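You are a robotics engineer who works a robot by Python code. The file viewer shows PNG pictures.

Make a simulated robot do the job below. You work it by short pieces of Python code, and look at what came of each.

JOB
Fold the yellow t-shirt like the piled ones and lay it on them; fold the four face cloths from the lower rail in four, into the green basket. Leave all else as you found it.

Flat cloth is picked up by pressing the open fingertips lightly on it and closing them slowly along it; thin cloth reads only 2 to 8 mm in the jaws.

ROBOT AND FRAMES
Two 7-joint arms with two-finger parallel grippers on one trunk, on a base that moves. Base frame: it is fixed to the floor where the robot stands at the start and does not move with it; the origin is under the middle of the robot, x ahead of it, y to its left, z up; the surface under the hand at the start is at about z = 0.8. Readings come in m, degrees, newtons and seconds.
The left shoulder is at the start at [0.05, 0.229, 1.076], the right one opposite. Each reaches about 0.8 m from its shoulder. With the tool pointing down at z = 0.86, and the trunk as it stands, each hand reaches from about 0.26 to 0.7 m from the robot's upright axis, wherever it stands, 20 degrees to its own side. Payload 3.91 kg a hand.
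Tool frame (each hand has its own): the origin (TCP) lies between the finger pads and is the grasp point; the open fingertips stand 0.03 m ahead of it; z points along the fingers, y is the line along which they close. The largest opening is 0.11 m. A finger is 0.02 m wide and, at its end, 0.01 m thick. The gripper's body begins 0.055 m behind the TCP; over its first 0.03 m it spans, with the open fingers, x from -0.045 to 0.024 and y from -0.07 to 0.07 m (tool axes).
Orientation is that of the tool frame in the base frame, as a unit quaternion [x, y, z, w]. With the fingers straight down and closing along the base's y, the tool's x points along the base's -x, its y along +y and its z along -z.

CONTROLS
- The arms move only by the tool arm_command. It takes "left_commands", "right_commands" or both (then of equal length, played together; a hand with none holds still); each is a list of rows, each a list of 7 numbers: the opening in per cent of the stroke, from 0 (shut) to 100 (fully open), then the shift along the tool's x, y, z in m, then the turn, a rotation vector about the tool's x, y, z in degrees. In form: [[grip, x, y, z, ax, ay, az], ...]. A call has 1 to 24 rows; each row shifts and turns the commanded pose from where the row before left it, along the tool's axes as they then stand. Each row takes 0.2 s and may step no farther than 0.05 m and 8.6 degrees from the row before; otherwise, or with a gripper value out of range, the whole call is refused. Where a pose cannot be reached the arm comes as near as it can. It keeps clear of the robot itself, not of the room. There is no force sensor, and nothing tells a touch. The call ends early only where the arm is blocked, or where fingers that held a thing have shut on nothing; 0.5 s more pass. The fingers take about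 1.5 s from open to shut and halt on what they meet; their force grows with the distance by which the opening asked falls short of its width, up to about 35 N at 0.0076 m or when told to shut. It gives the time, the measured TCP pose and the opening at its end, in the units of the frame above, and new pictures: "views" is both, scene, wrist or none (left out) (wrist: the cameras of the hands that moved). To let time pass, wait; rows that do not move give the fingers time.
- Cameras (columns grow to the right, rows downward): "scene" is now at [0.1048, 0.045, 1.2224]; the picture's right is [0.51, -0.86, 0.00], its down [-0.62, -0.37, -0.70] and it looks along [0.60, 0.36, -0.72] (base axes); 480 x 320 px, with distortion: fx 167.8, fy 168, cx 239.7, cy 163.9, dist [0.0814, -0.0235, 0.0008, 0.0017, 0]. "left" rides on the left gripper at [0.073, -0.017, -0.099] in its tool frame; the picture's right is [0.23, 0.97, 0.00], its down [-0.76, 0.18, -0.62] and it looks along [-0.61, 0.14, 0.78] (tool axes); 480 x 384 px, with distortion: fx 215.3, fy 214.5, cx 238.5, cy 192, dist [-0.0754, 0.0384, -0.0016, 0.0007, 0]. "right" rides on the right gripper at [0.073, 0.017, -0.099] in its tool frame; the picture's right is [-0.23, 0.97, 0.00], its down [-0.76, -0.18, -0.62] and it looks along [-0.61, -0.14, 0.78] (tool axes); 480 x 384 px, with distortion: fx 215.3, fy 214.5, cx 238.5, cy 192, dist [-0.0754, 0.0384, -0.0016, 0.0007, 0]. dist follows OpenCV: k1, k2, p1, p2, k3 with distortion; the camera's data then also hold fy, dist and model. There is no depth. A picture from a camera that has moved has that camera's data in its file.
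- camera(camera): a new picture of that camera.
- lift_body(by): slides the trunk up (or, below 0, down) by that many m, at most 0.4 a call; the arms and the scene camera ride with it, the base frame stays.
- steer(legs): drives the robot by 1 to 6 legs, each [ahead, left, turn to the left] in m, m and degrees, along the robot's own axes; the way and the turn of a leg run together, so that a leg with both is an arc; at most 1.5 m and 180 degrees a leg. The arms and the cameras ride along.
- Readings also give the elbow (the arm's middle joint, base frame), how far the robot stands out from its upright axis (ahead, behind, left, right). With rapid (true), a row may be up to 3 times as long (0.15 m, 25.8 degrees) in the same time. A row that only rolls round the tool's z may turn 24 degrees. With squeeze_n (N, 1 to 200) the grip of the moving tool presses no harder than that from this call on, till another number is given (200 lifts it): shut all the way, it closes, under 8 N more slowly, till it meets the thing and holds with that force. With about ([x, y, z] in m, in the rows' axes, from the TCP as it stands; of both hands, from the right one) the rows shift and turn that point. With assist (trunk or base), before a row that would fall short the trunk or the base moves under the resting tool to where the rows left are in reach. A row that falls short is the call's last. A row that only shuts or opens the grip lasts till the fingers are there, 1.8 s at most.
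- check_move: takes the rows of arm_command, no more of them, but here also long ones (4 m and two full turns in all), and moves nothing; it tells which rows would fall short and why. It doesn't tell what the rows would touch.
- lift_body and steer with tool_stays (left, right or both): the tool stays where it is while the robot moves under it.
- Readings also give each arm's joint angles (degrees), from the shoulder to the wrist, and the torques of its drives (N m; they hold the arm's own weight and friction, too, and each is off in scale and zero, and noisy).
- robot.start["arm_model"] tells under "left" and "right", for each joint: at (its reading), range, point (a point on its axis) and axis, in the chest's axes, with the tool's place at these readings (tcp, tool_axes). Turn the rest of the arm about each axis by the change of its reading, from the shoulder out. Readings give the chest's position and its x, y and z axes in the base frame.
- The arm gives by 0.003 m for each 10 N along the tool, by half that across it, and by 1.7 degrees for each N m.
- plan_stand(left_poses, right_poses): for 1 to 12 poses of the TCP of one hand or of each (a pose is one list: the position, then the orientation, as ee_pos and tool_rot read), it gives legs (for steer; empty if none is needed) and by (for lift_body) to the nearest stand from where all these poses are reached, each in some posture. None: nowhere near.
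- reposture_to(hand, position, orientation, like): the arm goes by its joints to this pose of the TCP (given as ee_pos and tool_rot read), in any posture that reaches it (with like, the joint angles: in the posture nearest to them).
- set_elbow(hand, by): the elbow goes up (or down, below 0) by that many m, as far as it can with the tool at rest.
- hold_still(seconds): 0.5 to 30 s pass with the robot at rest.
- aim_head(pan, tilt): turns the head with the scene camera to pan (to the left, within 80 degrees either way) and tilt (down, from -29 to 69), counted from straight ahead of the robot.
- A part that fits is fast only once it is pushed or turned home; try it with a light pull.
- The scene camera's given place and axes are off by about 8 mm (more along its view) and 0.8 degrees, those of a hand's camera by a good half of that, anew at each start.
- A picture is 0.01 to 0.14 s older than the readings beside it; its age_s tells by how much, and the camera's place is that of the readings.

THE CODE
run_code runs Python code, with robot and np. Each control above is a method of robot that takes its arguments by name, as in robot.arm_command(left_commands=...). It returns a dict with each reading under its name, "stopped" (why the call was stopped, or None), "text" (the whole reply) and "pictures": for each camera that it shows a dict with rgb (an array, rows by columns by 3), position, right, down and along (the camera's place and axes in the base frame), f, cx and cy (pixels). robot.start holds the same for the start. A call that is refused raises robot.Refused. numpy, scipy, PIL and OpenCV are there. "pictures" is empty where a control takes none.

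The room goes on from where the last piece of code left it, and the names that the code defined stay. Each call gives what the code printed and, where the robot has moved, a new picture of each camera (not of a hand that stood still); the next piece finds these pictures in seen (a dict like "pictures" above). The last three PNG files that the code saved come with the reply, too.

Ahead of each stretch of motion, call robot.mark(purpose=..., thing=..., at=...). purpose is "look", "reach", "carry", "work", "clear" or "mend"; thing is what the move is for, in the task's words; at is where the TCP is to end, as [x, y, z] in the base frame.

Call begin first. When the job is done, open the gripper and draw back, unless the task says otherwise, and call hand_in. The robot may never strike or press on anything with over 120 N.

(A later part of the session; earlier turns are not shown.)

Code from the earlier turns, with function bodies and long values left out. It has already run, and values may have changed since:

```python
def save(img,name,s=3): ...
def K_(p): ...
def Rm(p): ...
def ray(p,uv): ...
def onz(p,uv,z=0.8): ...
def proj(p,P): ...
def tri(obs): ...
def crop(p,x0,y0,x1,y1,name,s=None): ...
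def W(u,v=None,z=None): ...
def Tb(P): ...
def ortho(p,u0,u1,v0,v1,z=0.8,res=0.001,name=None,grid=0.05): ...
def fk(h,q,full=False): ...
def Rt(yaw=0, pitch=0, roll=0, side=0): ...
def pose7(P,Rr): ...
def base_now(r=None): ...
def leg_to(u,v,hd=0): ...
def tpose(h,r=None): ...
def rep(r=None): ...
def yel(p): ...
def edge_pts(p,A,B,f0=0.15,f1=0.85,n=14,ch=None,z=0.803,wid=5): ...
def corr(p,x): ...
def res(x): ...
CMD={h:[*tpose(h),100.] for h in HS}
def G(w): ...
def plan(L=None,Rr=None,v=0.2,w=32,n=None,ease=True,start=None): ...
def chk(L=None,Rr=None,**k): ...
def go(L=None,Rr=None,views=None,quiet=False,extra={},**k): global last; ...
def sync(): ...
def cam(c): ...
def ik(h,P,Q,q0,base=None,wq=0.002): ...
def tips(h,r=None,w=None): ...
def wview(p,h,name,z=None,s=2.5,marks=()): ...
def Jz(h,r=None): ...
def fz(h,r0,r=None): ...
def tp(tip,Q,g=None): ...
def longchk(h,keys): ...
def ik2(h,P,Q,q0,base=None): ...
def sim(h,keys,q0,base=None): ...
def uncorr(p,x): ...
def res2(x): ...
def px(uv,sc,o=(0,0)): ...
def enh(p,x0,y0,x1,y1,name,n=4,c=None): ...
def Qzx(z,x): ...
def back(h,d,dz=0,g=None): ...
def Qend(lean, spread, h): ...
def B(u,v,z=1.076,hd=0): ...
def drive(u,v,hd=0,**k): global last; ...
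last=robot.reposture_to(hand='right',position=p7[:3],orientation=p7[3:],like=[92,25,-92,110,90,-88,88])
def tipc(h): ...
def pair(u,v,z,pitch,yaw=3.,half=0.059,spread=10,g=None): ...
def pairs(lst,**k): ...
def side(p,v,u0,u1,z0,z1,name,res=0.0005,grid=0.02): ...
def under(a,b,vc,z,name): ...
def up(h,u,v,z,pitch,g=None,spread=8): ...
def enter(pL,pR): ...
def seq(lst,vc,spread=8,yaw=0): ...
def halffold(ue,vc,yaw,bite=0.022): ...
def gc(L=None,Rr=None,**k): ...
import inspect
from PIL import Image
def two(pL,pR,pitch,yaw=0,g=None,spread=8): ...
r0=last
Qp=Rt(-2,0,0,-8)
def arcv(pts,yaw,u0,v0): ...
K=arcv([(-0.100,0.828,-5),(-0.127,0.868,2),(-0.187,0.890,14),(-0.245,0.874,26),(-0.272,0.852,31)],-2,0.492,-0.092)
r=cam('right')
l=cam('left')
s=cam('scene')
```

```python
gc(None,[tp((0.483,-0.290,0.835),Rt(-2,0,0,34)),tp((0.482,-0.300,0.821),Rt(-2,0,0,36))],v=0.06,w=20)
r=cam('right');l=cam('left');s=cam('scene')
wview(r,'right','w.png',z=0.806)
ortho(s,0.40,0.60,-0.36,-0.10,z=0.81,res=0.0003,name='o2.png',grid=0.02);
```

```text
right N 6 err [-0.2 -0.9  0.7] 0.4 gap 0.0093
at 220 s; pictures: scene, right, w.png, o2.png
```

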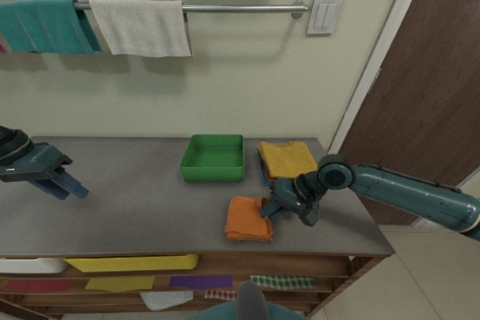

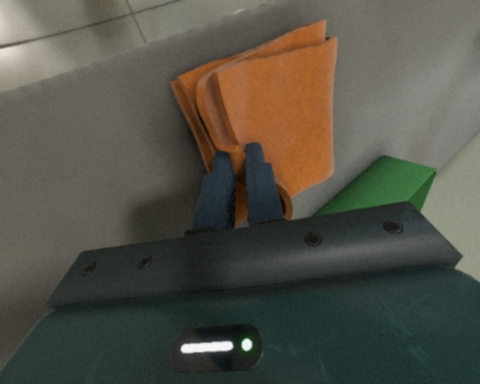

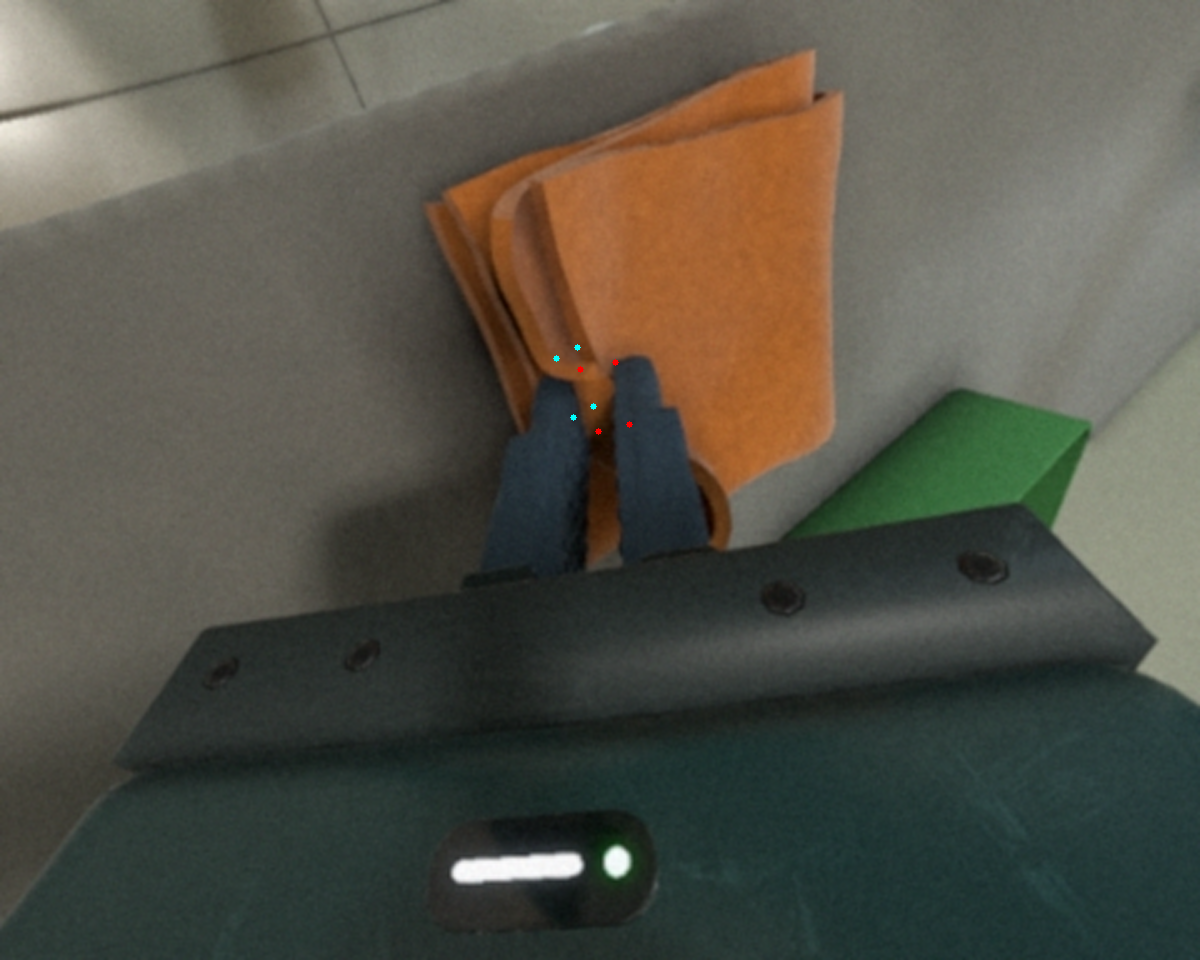

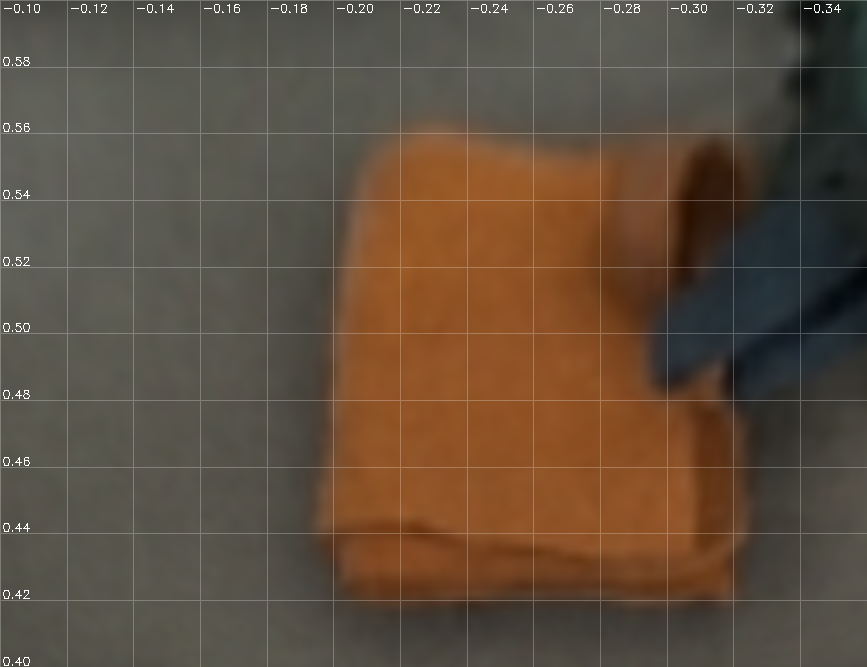

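```python
robot.mark(purpose='clear',thing='orange face cloth',at=list(W(0.47,-0.45,0.96)))
go(None,[back('right',0.002,0.002,G(0.02))],n=2,ease=False,quiet=True)
Rk=[back('right',0.036,0.002,G(0.022)),tp((0.475,-0.39,0.90),Rt(0,5,-20,22),G(0.028)),tp((0.48,-0.45,0.95),Rt(0,15,-60,10),G(0.028))]
Lk=[tp((0.48,0.11,0.918),Rt(-2,5,0,-8),G(0.04)),tp((0.485,-0.05,0.905),Rt(-3,2,0,-9),G(0.04)),tp((0.487,-0.20,0.865),Rt(-4,0,0,-10),G(0.042))]
robot.mark(purpose='reach',thing='orange face cloth',at=list(W(0.487,-0.195,0.895)))
gc(Lk,Rk,v=0.2,w=50)
r=cam('right');l=cam('left');s=cam('scene')
wview(l,'left','w.png',z=0.80)
ortho(l,0.40,0.60,-0.36,-0.14,z=0.81,res=0.0003,name='o.png',grid=0.02);
ortho(s,0.40,0.60,-0.36,-0.14,z=0.81,res=0.0003,name='o2.png',grid=0.02);
```

```text
left N 13 err [ 0.2 -0.4 -0.6] 0.3 gap 0.0414
right N 13 err [-1.4 -0.7  0.9] 0.3 gap 0.0273
at 224 s; pictures: scene, right, left, w.png, o.png, o2.png
```

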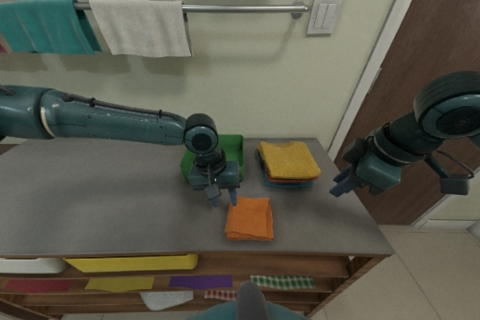

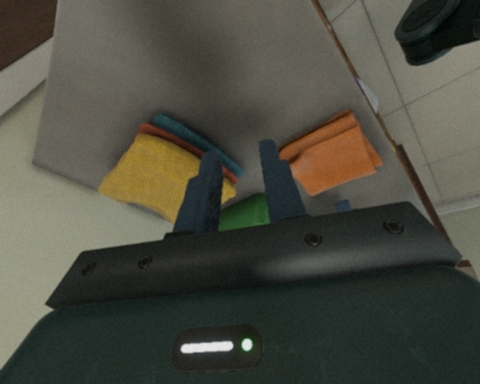

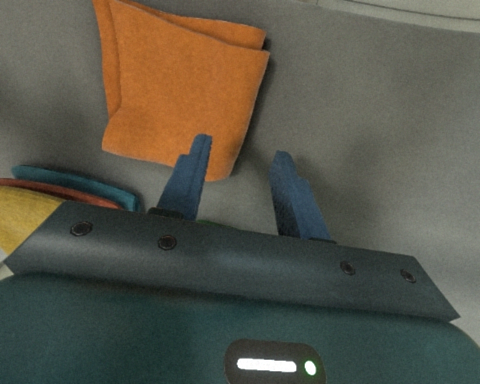

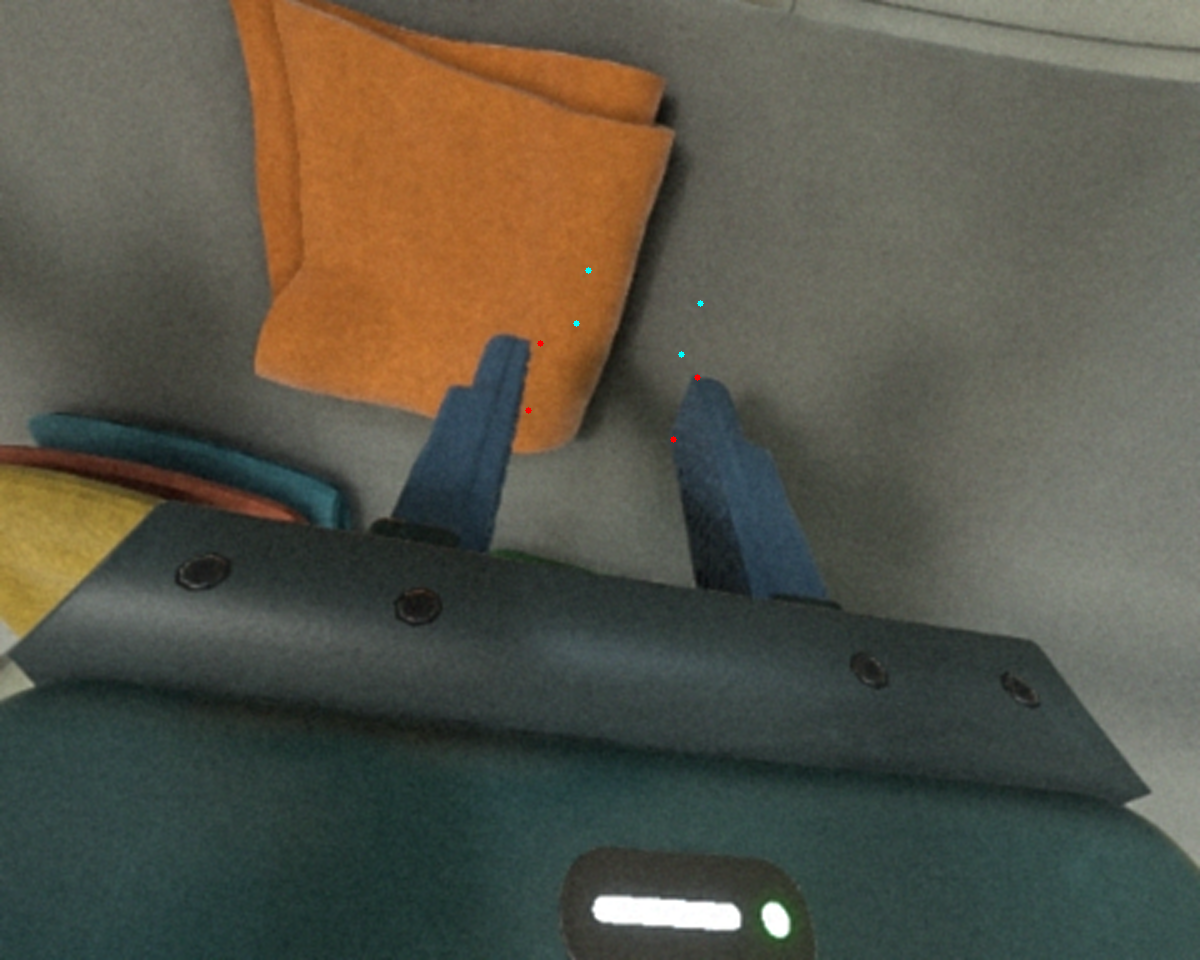

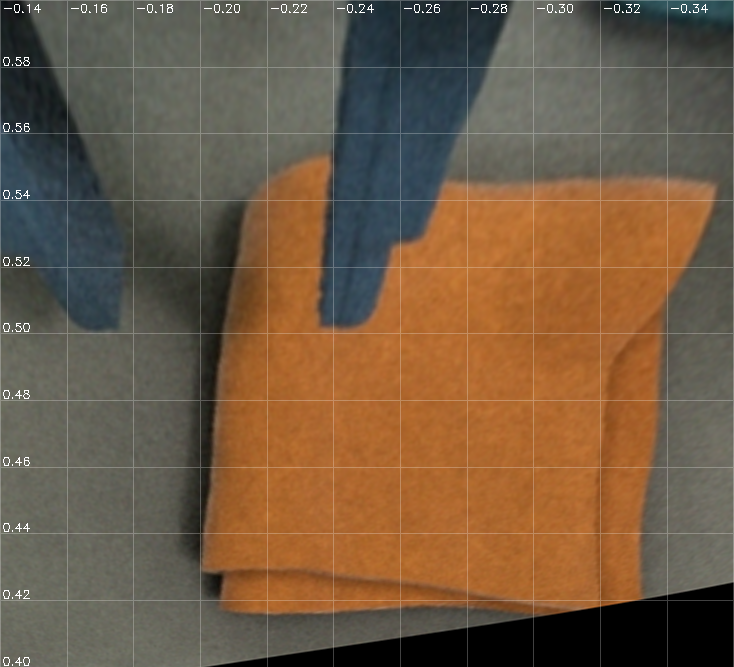

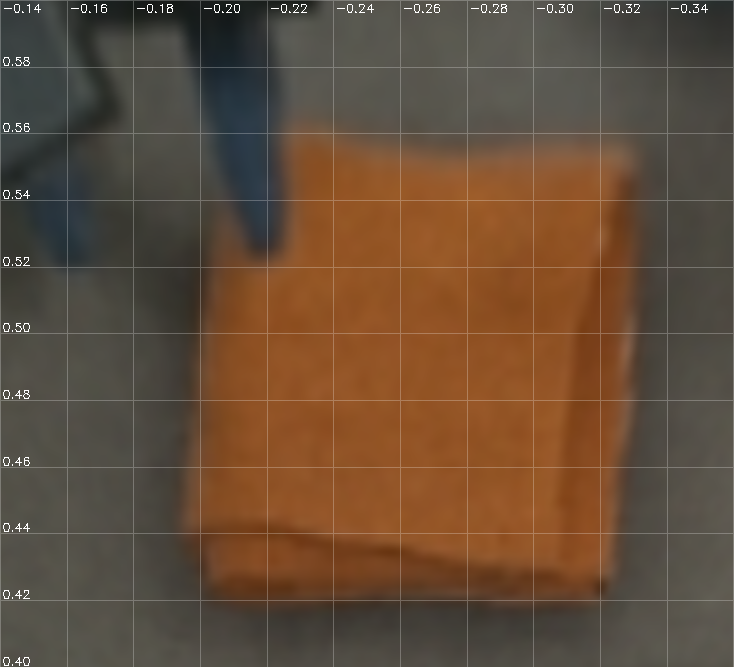

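```python
r0=last
Qp=Rt(-5,0,0,-14)
gc([tp((0.488,-0.213,0.83),Qp,G(0.043)),tp((0.488,-0.216,0.8075),Qp,G(0.043))],None,v=0.07,w=20)
print(tips('left'),fz('left',r0))
r=cam('right');l=cam('left')
wview(l,'left','w.png',z=0.80)
```

```text
left N 6 err [1.  0.6 0.5] 0.4 gap 0.0414
[[ 0.4975 -0.2362  0.813 ]
 [ 0.4776 -0.2346  0.813 ]
 [ 0.5007 -0.1962  0.803 ]
 [ 0.4808 -0.1946  0.803 ]] [0.826  1.2587 2.1725]
at 225 s; pictures: scene, left, w.png
```

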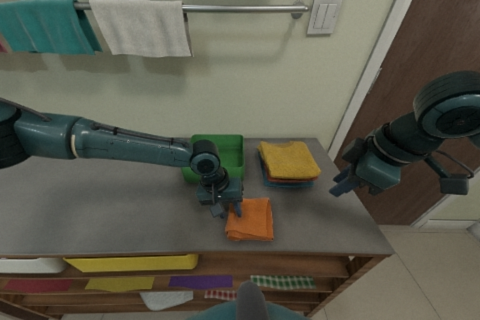

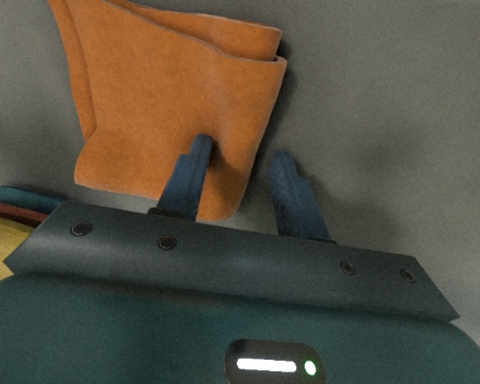

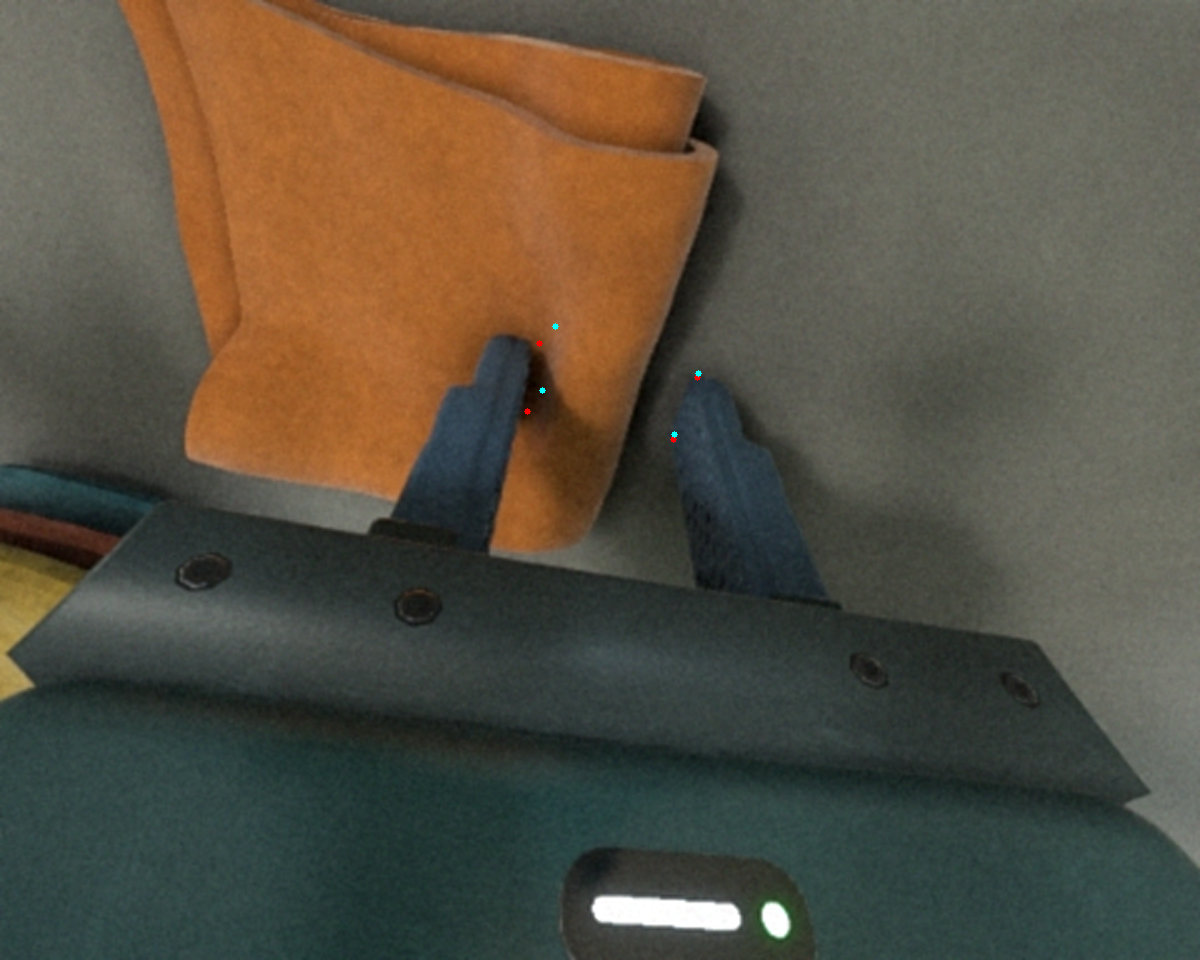

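```python
gc([tp((0.4875,-0.222,0.8055),Qp,G(0.027)),tp((0.487,-0.2285,0.8075),Qp,G(0.012))],None,n=8,ease=False)
go([(None,None,0)],None,n=1,ease=False)
print(tips('left'),fz('left',r0))
r=cam('right');l=cam('left')
wview(l,'left','w.png',z=0.80)
Image.fromarray(r['rgb'][80:230,240:420]).resize((900,750),Image.LANCZOS).save('l.png')
```

```text
left N 8 err [1.1 1.5 2.8] 0.2 gap 0.0132
!! stopped in row 8 (left hand): the held thing left the tool; the commanded pose is now the measured one time_s: 228.0
left_ee_pos: [0.5332, -0.0533, 0.8394]
left_tool_rot: [-0.117, 0.986, -0.119, 0.014]
left_finger_gap: 0.0132
left_joint angles: [99.8, 24.9, -111.2, 107.7, 97.5, -57.9, 74.0]
left_joint torques: [11.65, -0.27, 5.53, -0.84, 0.1, 0.23, -0.04]
left_elbow: [0.372, 0.2331, 1.1191]
right_ee_pos: [0.591, -0.2826, 0.9794]
right_tool_rot: [-0.617, 0.772, 0.032, 0.152]
right_finger_gap: 0.0273
right_joint angles: [83.7, 64.5, -64.4, 130.0, 91.0, -92.0, 6.0]
right_joint torques: [9.5, 0.98, 5.35, -0.36, -0.25, 0.13, 0.06]
right_elbow: [0.5089, -0.611, 1.0691]
left joints allow a turn about 
t 228.0 stopped stopped in row 8 (left hand): the held thing left the tool; the commanded pose is now the measured one base (array([ 0.09  , -0.2389,  1.0775]), np.float64(-0.13933652773296146))
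left [ 0.4887 -0.2197  0.8394] z [-0.02 -0.24 -0.97] x [-1.    0.09  0.  ] gap 0.0132 
   q [99.8, 24.9, -111.2, 107.7, 97.5, -57.9, 74.0] elb [0.427 0.103 1.119] 
   tq [11.65, -0.27, 5.53, -0.84, 0.1, 0.23, -0.04]
right [ 0.4708 -0.4555  0.9794] z [ 0.26  0.16 -0.95] x [-0.48 -0.83 -0.27] gap 0.0273 
   q [83.7, 64.5, -64.4, 130.0, 91.0, -92.0, 6.0] elb [ 0.289 -0.741  1.069] 
   tq [9.5, 0.98, 5.35, -0.36, -0.25, 0.13, 0.06]
Traceback (most recent call last):
  File "code85", line 1, in <module>
    gc([tp((0.4875,-0.222,0.8055),Qp,G(0.027)),tp((0.487,-0.2285,0.8075),Qp,G(0.012))],None,n=8,ease=False)
    ~~^^^^^^^^^^^^^^^^^^^^^^^^^^^^^^^^^^^^^^^^^^^^^^^^^^^^^^^^^^^^^^^^^^^^^^^^^^^^^^^^^^^^^^^^^^^^^^^^^^^^^
  File "code73", line 9, in gc
    return go(L,Rr,**k)
  File "code10", line 57, in go
    raise RuntimeError('move fell short')
RuntimeError: move fell short
at 228 s; pictures: scene, left
```

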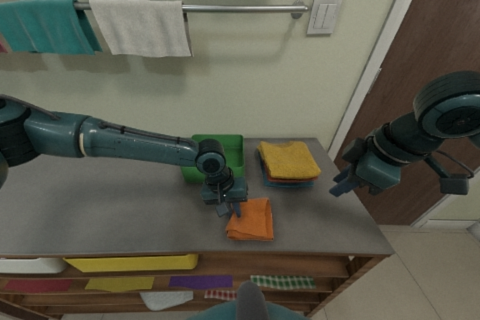

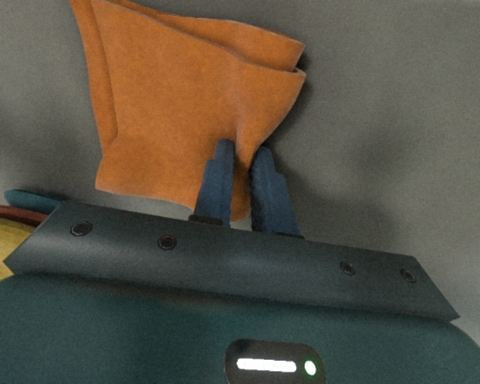

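```python
print(CMD['left'][2])
go([(None,None,0)],None,n=1,ease=False)
print(tips('left'),fz('left',r0))
r=cam('right');l=cam('left')
wview(l,'left','w.png',z=0.80)
Image.fromarray(r['rgb'][80:230,240:420]).resize((900,750),Image.LANCZOS).save('l.png')
```

```text
10.90909090909091
left N 1 err [-0.2 -0.   1. ] 0.3 gap 0.0087
[[ 0.4976 -0.2321  0.8124]
 [ 0.4776 -0.2303  0.8123]
 [ 0.4983 -0.2236  0.8103]
 [ 0.4784 -0.2218  0.8102]] [ 1.2498 -0.0322  2.9721]
at 229 s; pictures: scene, left, w.png, l.png
```

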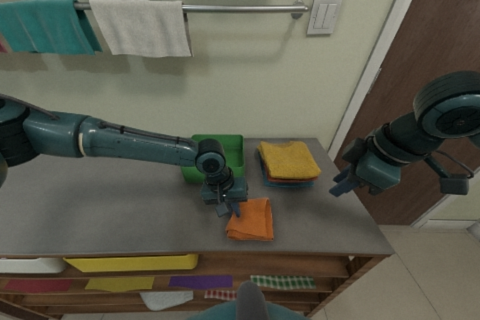

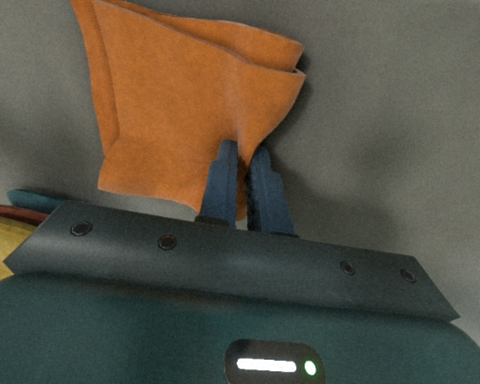

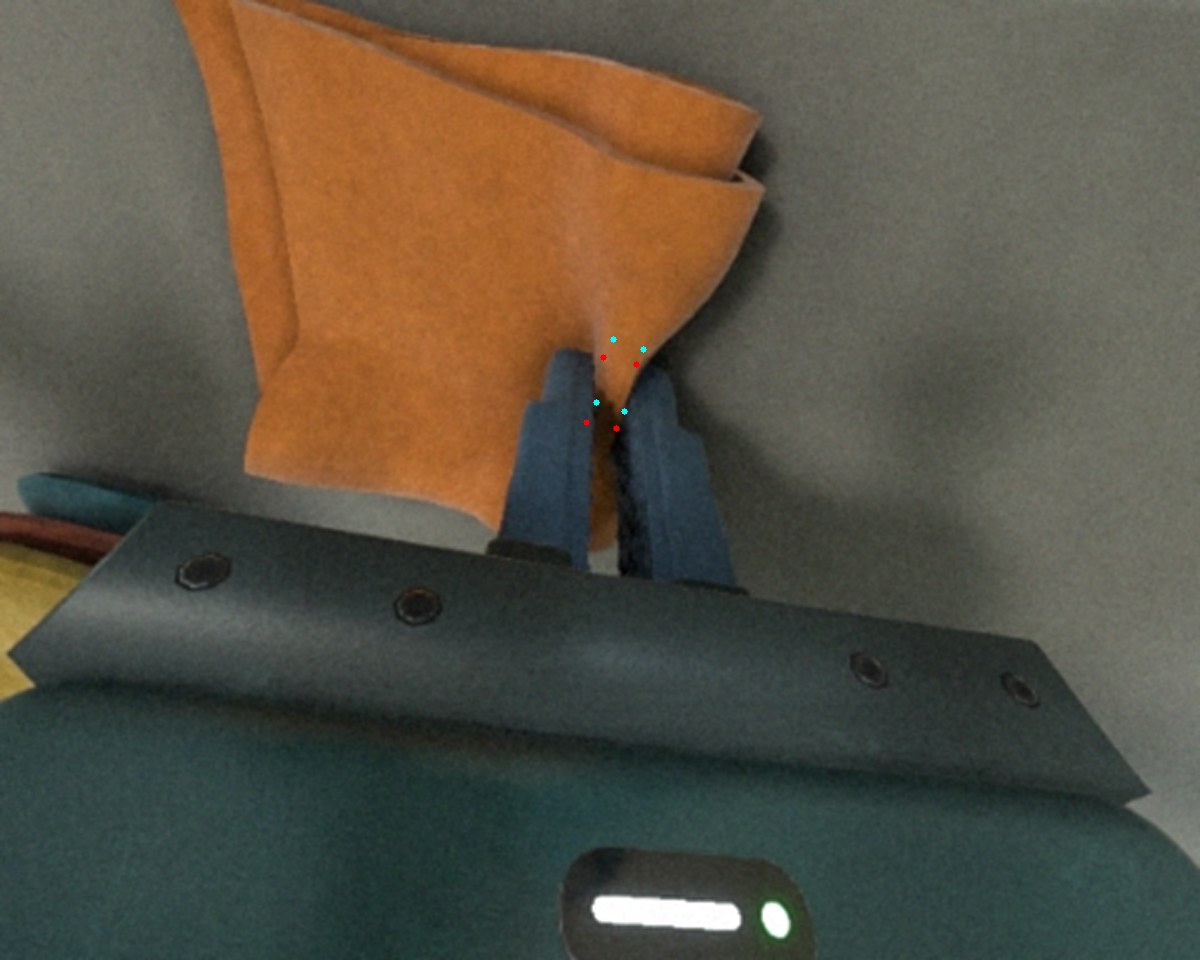

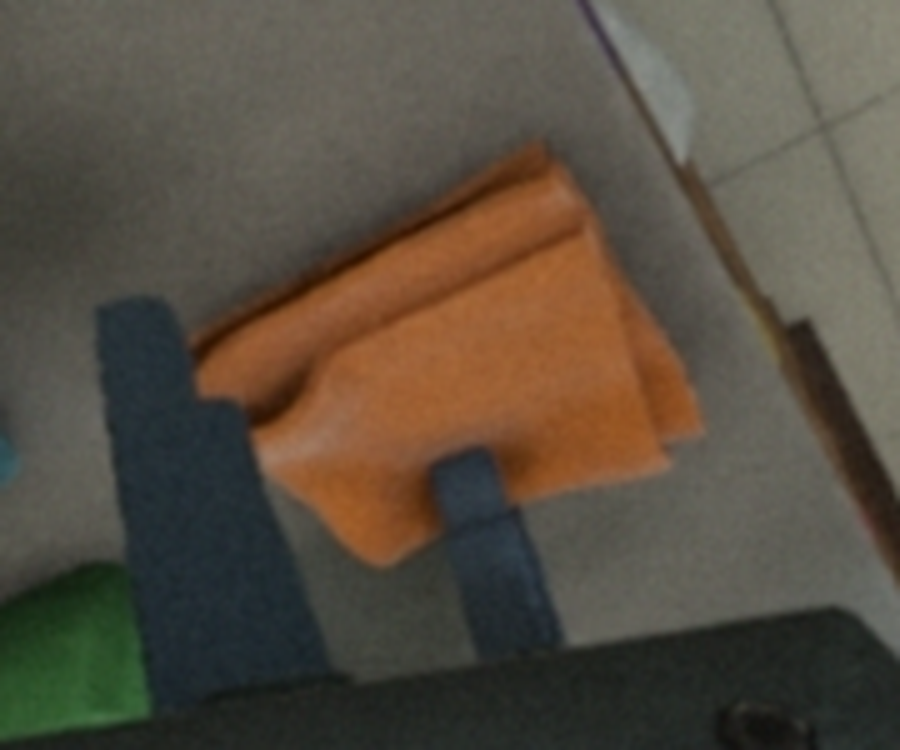

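```python
robot.mark(purpose='carry',thing='orange face cloth',at=list(W(0.685,-0.139,0.845)))
Lk=[tp((0.487,-0.234,0.845),Rt(-5,0,0,-12)),tp((0.487,-0.255,0.905),Rt(-5,0,0,-6)),tp((0.50,-0.25,0.965),Rt(-3,3,15,0)),tp((0.56,-0.20,1.01),Rt(0,12,60,0))]
gc(Lk,None,v=0.13,w=40)
r=cam('right');l=cam('left');s=cam('scene')
wview(l,'left','w.png')
Image.fromarray(s['rgb'][60:220,150:330]).resize((900,800),Image.LANCZOS).save('l.png')
```

```text
left N 14 err [ 0.5 -0.5 -0.8] 0.2 gap 0.0078
at 233 s; pictures: scene, left, w.png, l.png
```

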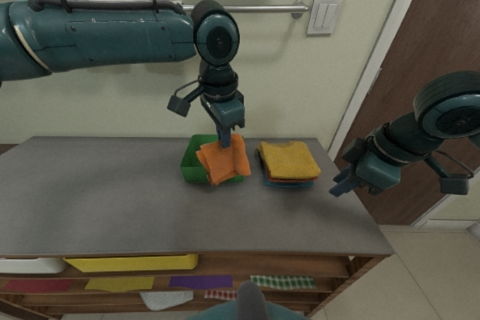

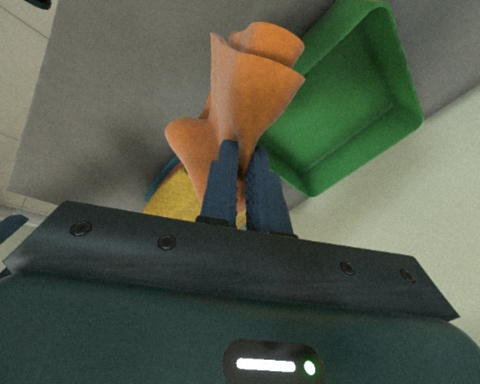

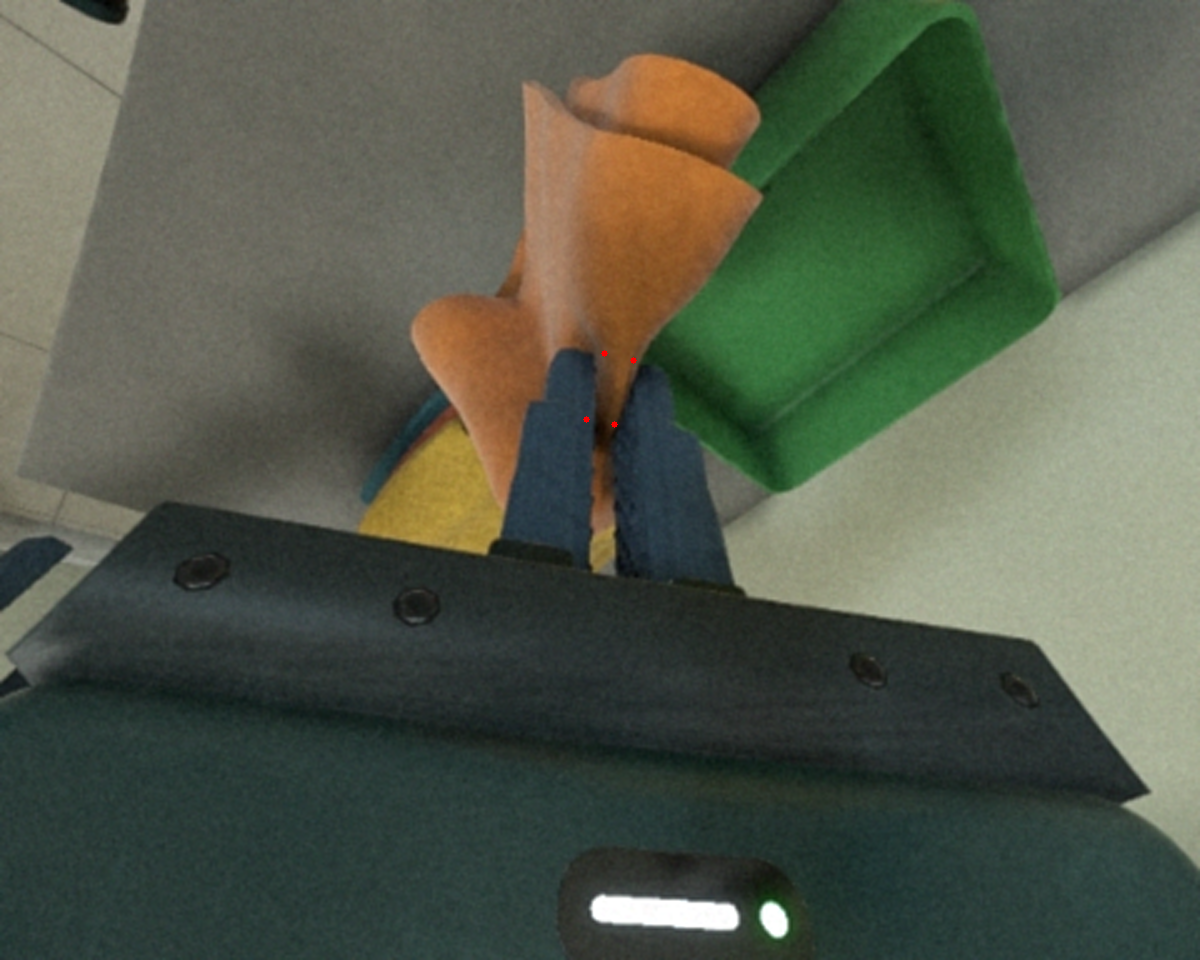

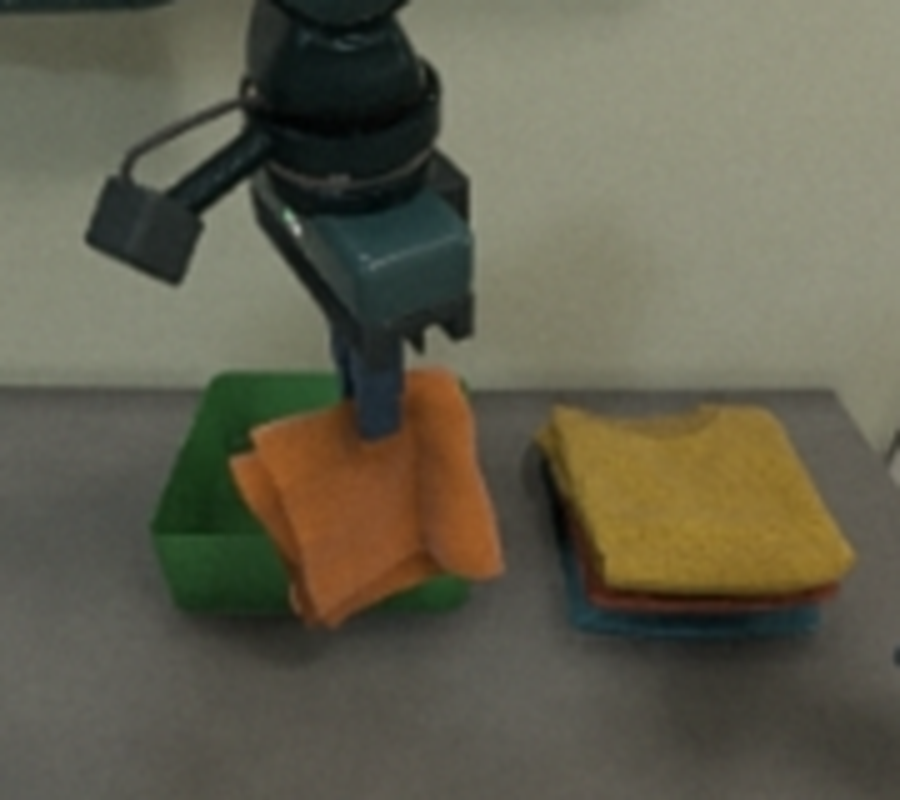

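```python
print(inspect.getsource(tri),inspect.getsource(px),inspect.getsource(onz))
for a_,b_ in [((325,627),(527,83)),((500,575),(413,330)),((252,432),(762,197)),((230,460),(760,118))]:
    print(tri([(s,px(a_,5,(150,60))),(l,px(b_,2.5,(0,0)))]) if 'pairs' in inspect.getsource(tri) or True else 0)
ortho(l,0.60,0.88,-0.28,0.0,z=0.803,res=0.0004,name='o.png',grid=0.02);
ortho(l,0.60,0.88,-0.28,0.0,z=0.872,res=0.0004,name='o2.png',grid=0.02);
```

```text
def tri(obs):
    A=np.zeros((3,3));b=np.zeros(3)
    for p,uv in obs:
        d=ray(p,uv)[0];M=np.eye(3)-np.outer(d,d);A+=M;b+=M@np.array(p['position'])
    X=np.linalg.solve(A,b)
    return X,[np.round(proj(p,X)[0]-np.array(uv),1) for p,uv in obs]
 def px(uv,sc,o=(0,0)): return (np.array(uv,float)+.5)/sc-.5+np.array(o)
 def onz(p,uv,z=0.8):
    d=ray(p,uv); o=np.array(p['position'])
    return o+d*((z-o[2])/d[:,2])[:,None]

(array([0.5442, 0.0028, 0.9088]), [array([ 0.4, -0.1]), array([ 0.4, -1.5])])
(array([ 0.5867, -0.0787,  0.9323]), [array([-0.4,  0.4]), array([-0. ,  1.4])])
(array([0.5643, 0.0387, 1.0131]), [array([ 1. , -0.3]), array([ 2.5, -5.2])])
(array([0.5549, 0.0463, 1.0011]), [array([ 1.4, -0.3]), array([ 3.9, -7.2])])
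at 233 s; pictures: o.png, o2.png
```

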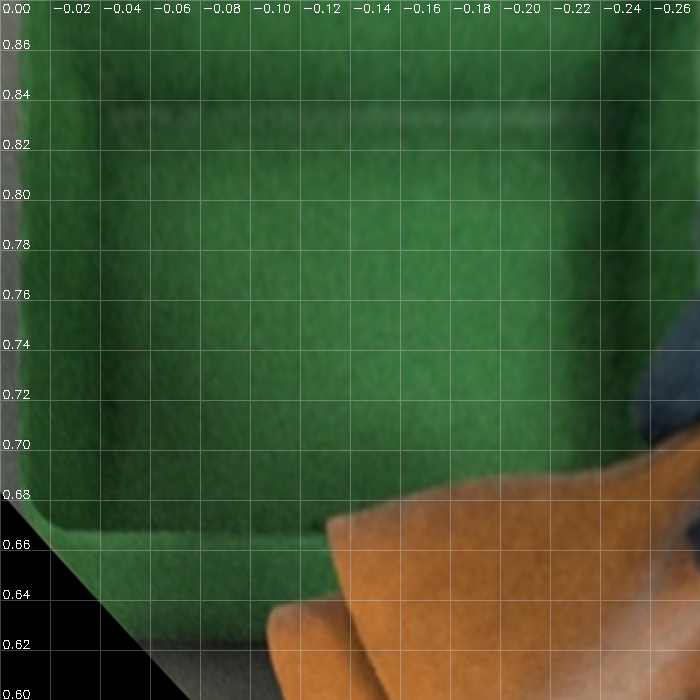

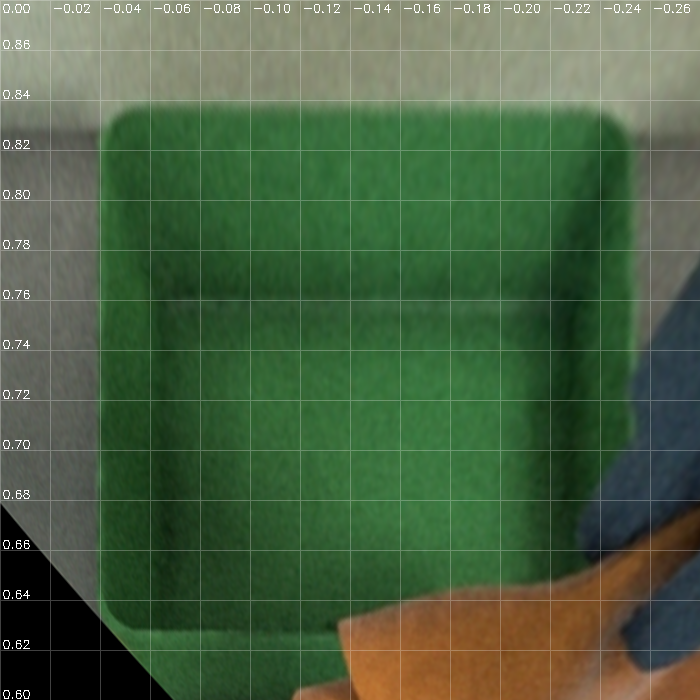

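```python
Lk=[tp((0.655,-0.185,1.012),Rt(0,10,25,0)),tp((0.722,-0.178,0.985),Rt(0,9,0,-2)),tp((0.728,-0.180,0.918),Rt(0,8,0,-5))]
gc(Lk,None,v=0.12,w=36)
r=cam('right');l=cam('left');s=cam('scene')
wview(l,'left','w.png',z=0.803)
Image.fromarray(s['rgb'][90:210,160:280]).resize((840,840),Image.LANCZOS).save('l.png')
```

```text
left N 13 err [ 0.  -1.1 -1. ] 0.3 gap 0.0081
at 236 s; pictures: scene, left, w.png, l.png
```

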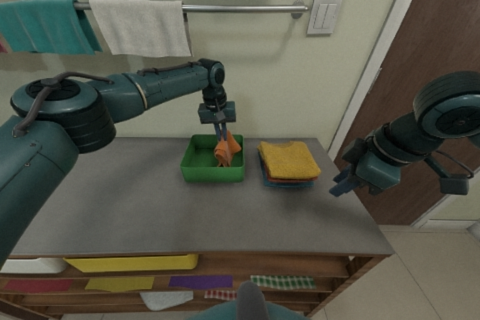

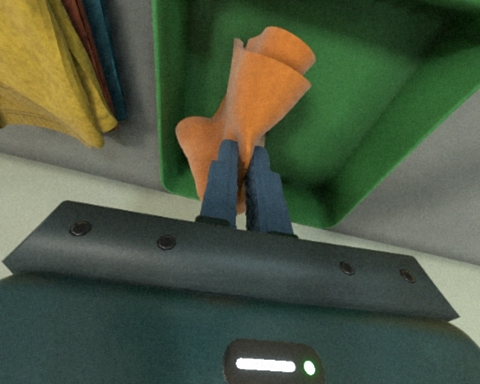

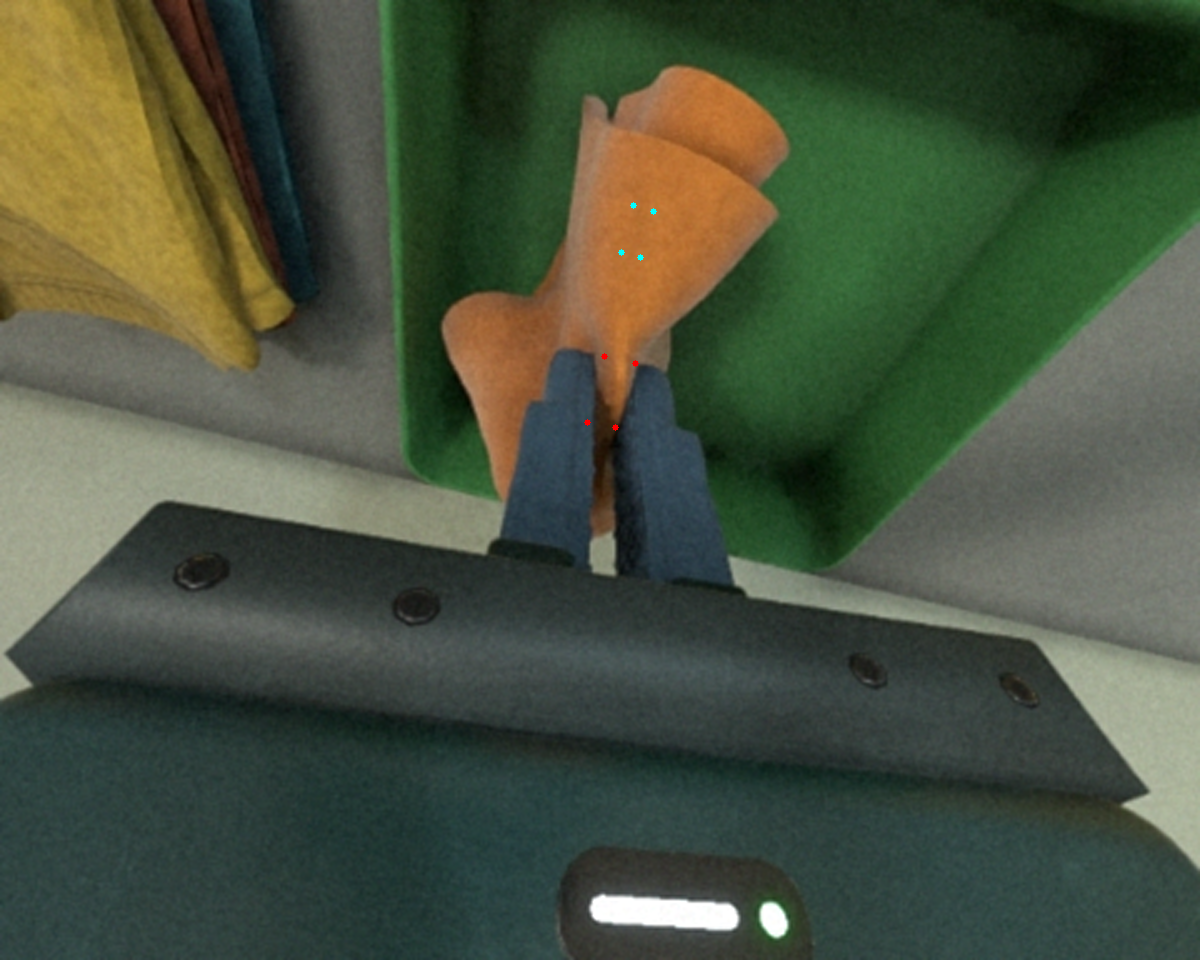

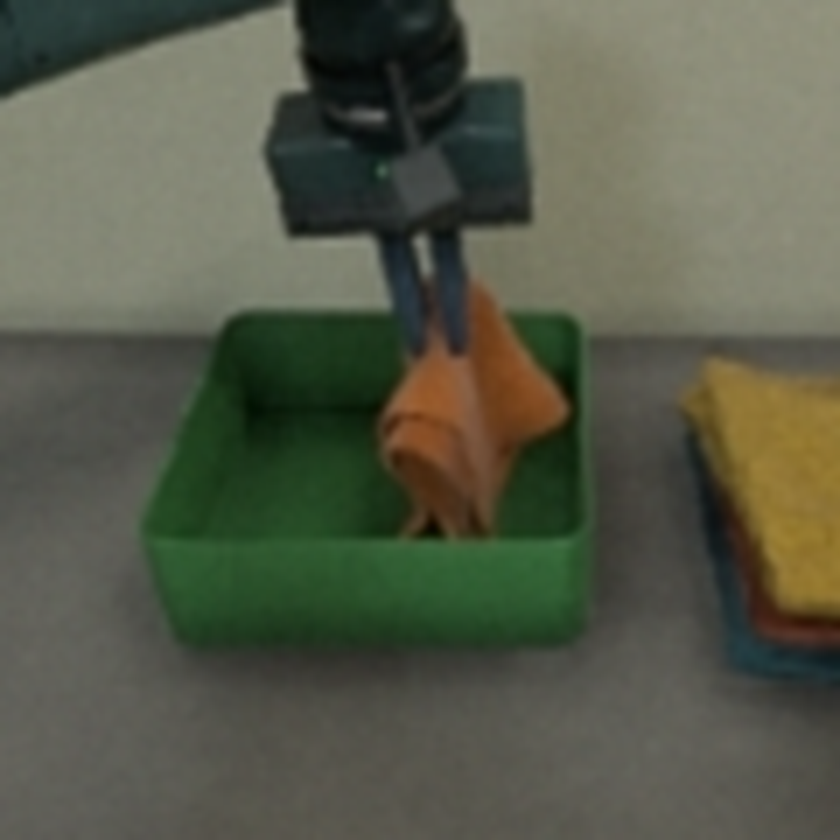

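```python
Lk=[tp((0.728,-0.174,0.906),Rt(0,8,0,-7)),tp((0.729,-0.142,0.893),Rt(0,7,0,-11)),tp((0.730,-0.112,0.866),Rt(0,6,0,-14))]
gc(Lk,None,v=0.07,w=25)
l=cam('left');s=cam('scene')
wview(l,'left','w.png',z=0.803)
Image.fromarray(s['rgb'][90:210,160:280]).resize((840,840),Image.LANCZOS).save('l.png')
```

```text
left N 9 err [ 0.1 -0.8 -1.3] 0.3 gap 0.0081
at 239 s; pictures: scene, left, w.png, l.png
```

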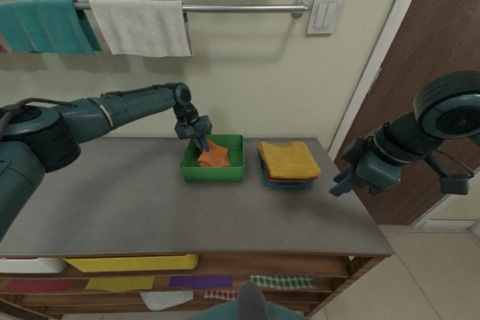

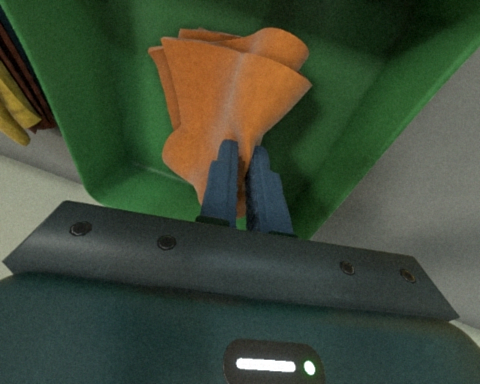

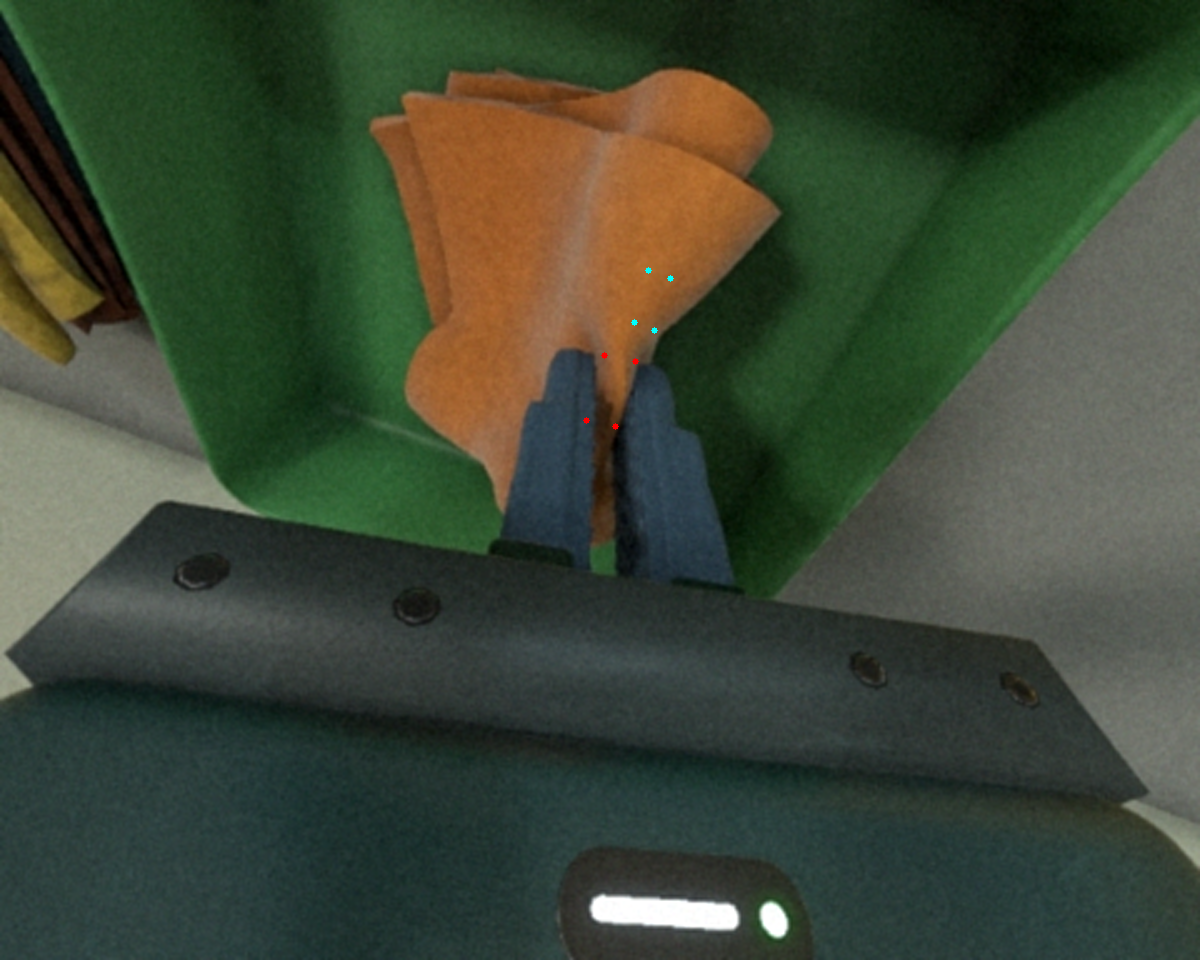

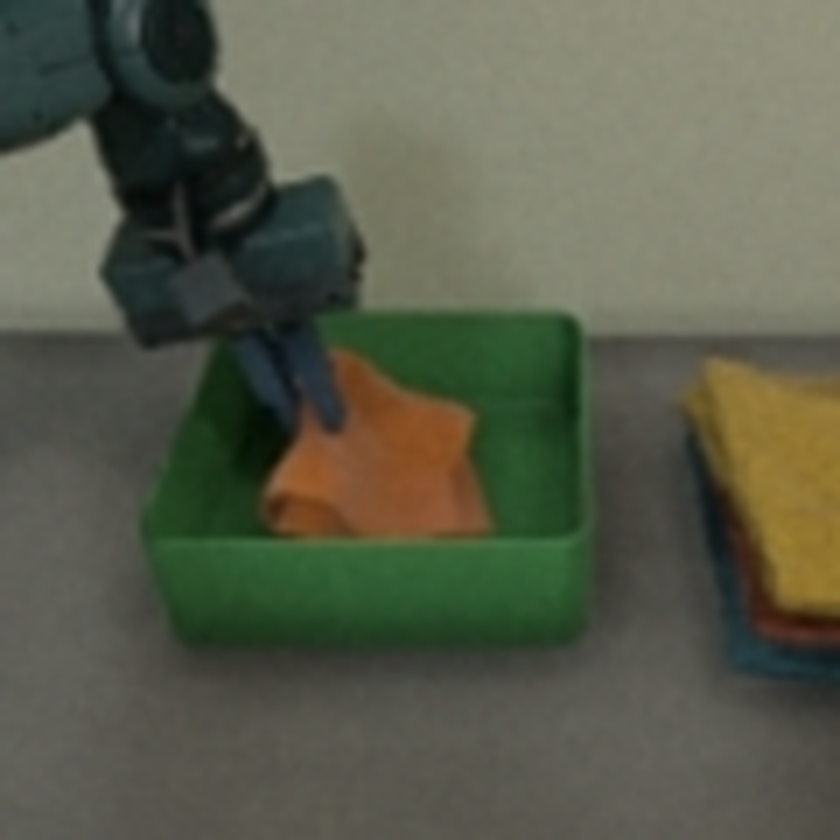

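```python
gc([tp((0.731,-0.099,0.840),Rt(0,5,0,-15)),tp((0.732,-0.095,0.819),Rt(0,5,0,-15))],None,v=0.07,w=25)
robot.mark(purpose='clear',thing='orange face cloth',at=list(W(0.64,-0.03,0.99)))
go([back('left',0.003,0,G(0.026))],None,n=3,ease=False,quiet=True)
gc([back('left',0.04,0,G(0.028)),tp((0.715,-0.07,0.915),Rt(0,14,10,-12)),tp((0.67,-0.03,0.965),Rt(0,30,40,-10))],None,v=0.16,w=40)
l=cam('left');s=cam('scene')
wview(l,'left','w.png')
Image.fromarray(s['rgb'][90:210,160:280]).resize((840,840),Image.LANCZOS).save('l.png')
ortho(l,0.60,0.88,-0.28,0.0,z=0.815,res=0.0004,name='o.png',grid=0.02);
```

```text
left N 6 err [ 0.1 -0.4 -0.8] 0.4 gap 0.0081
left N 9 err [-0.6 -0.9 -0.4] 0.4 gap 0.0291
at 244 s; pictures: scene, left, w.png, l.png, o.png
```

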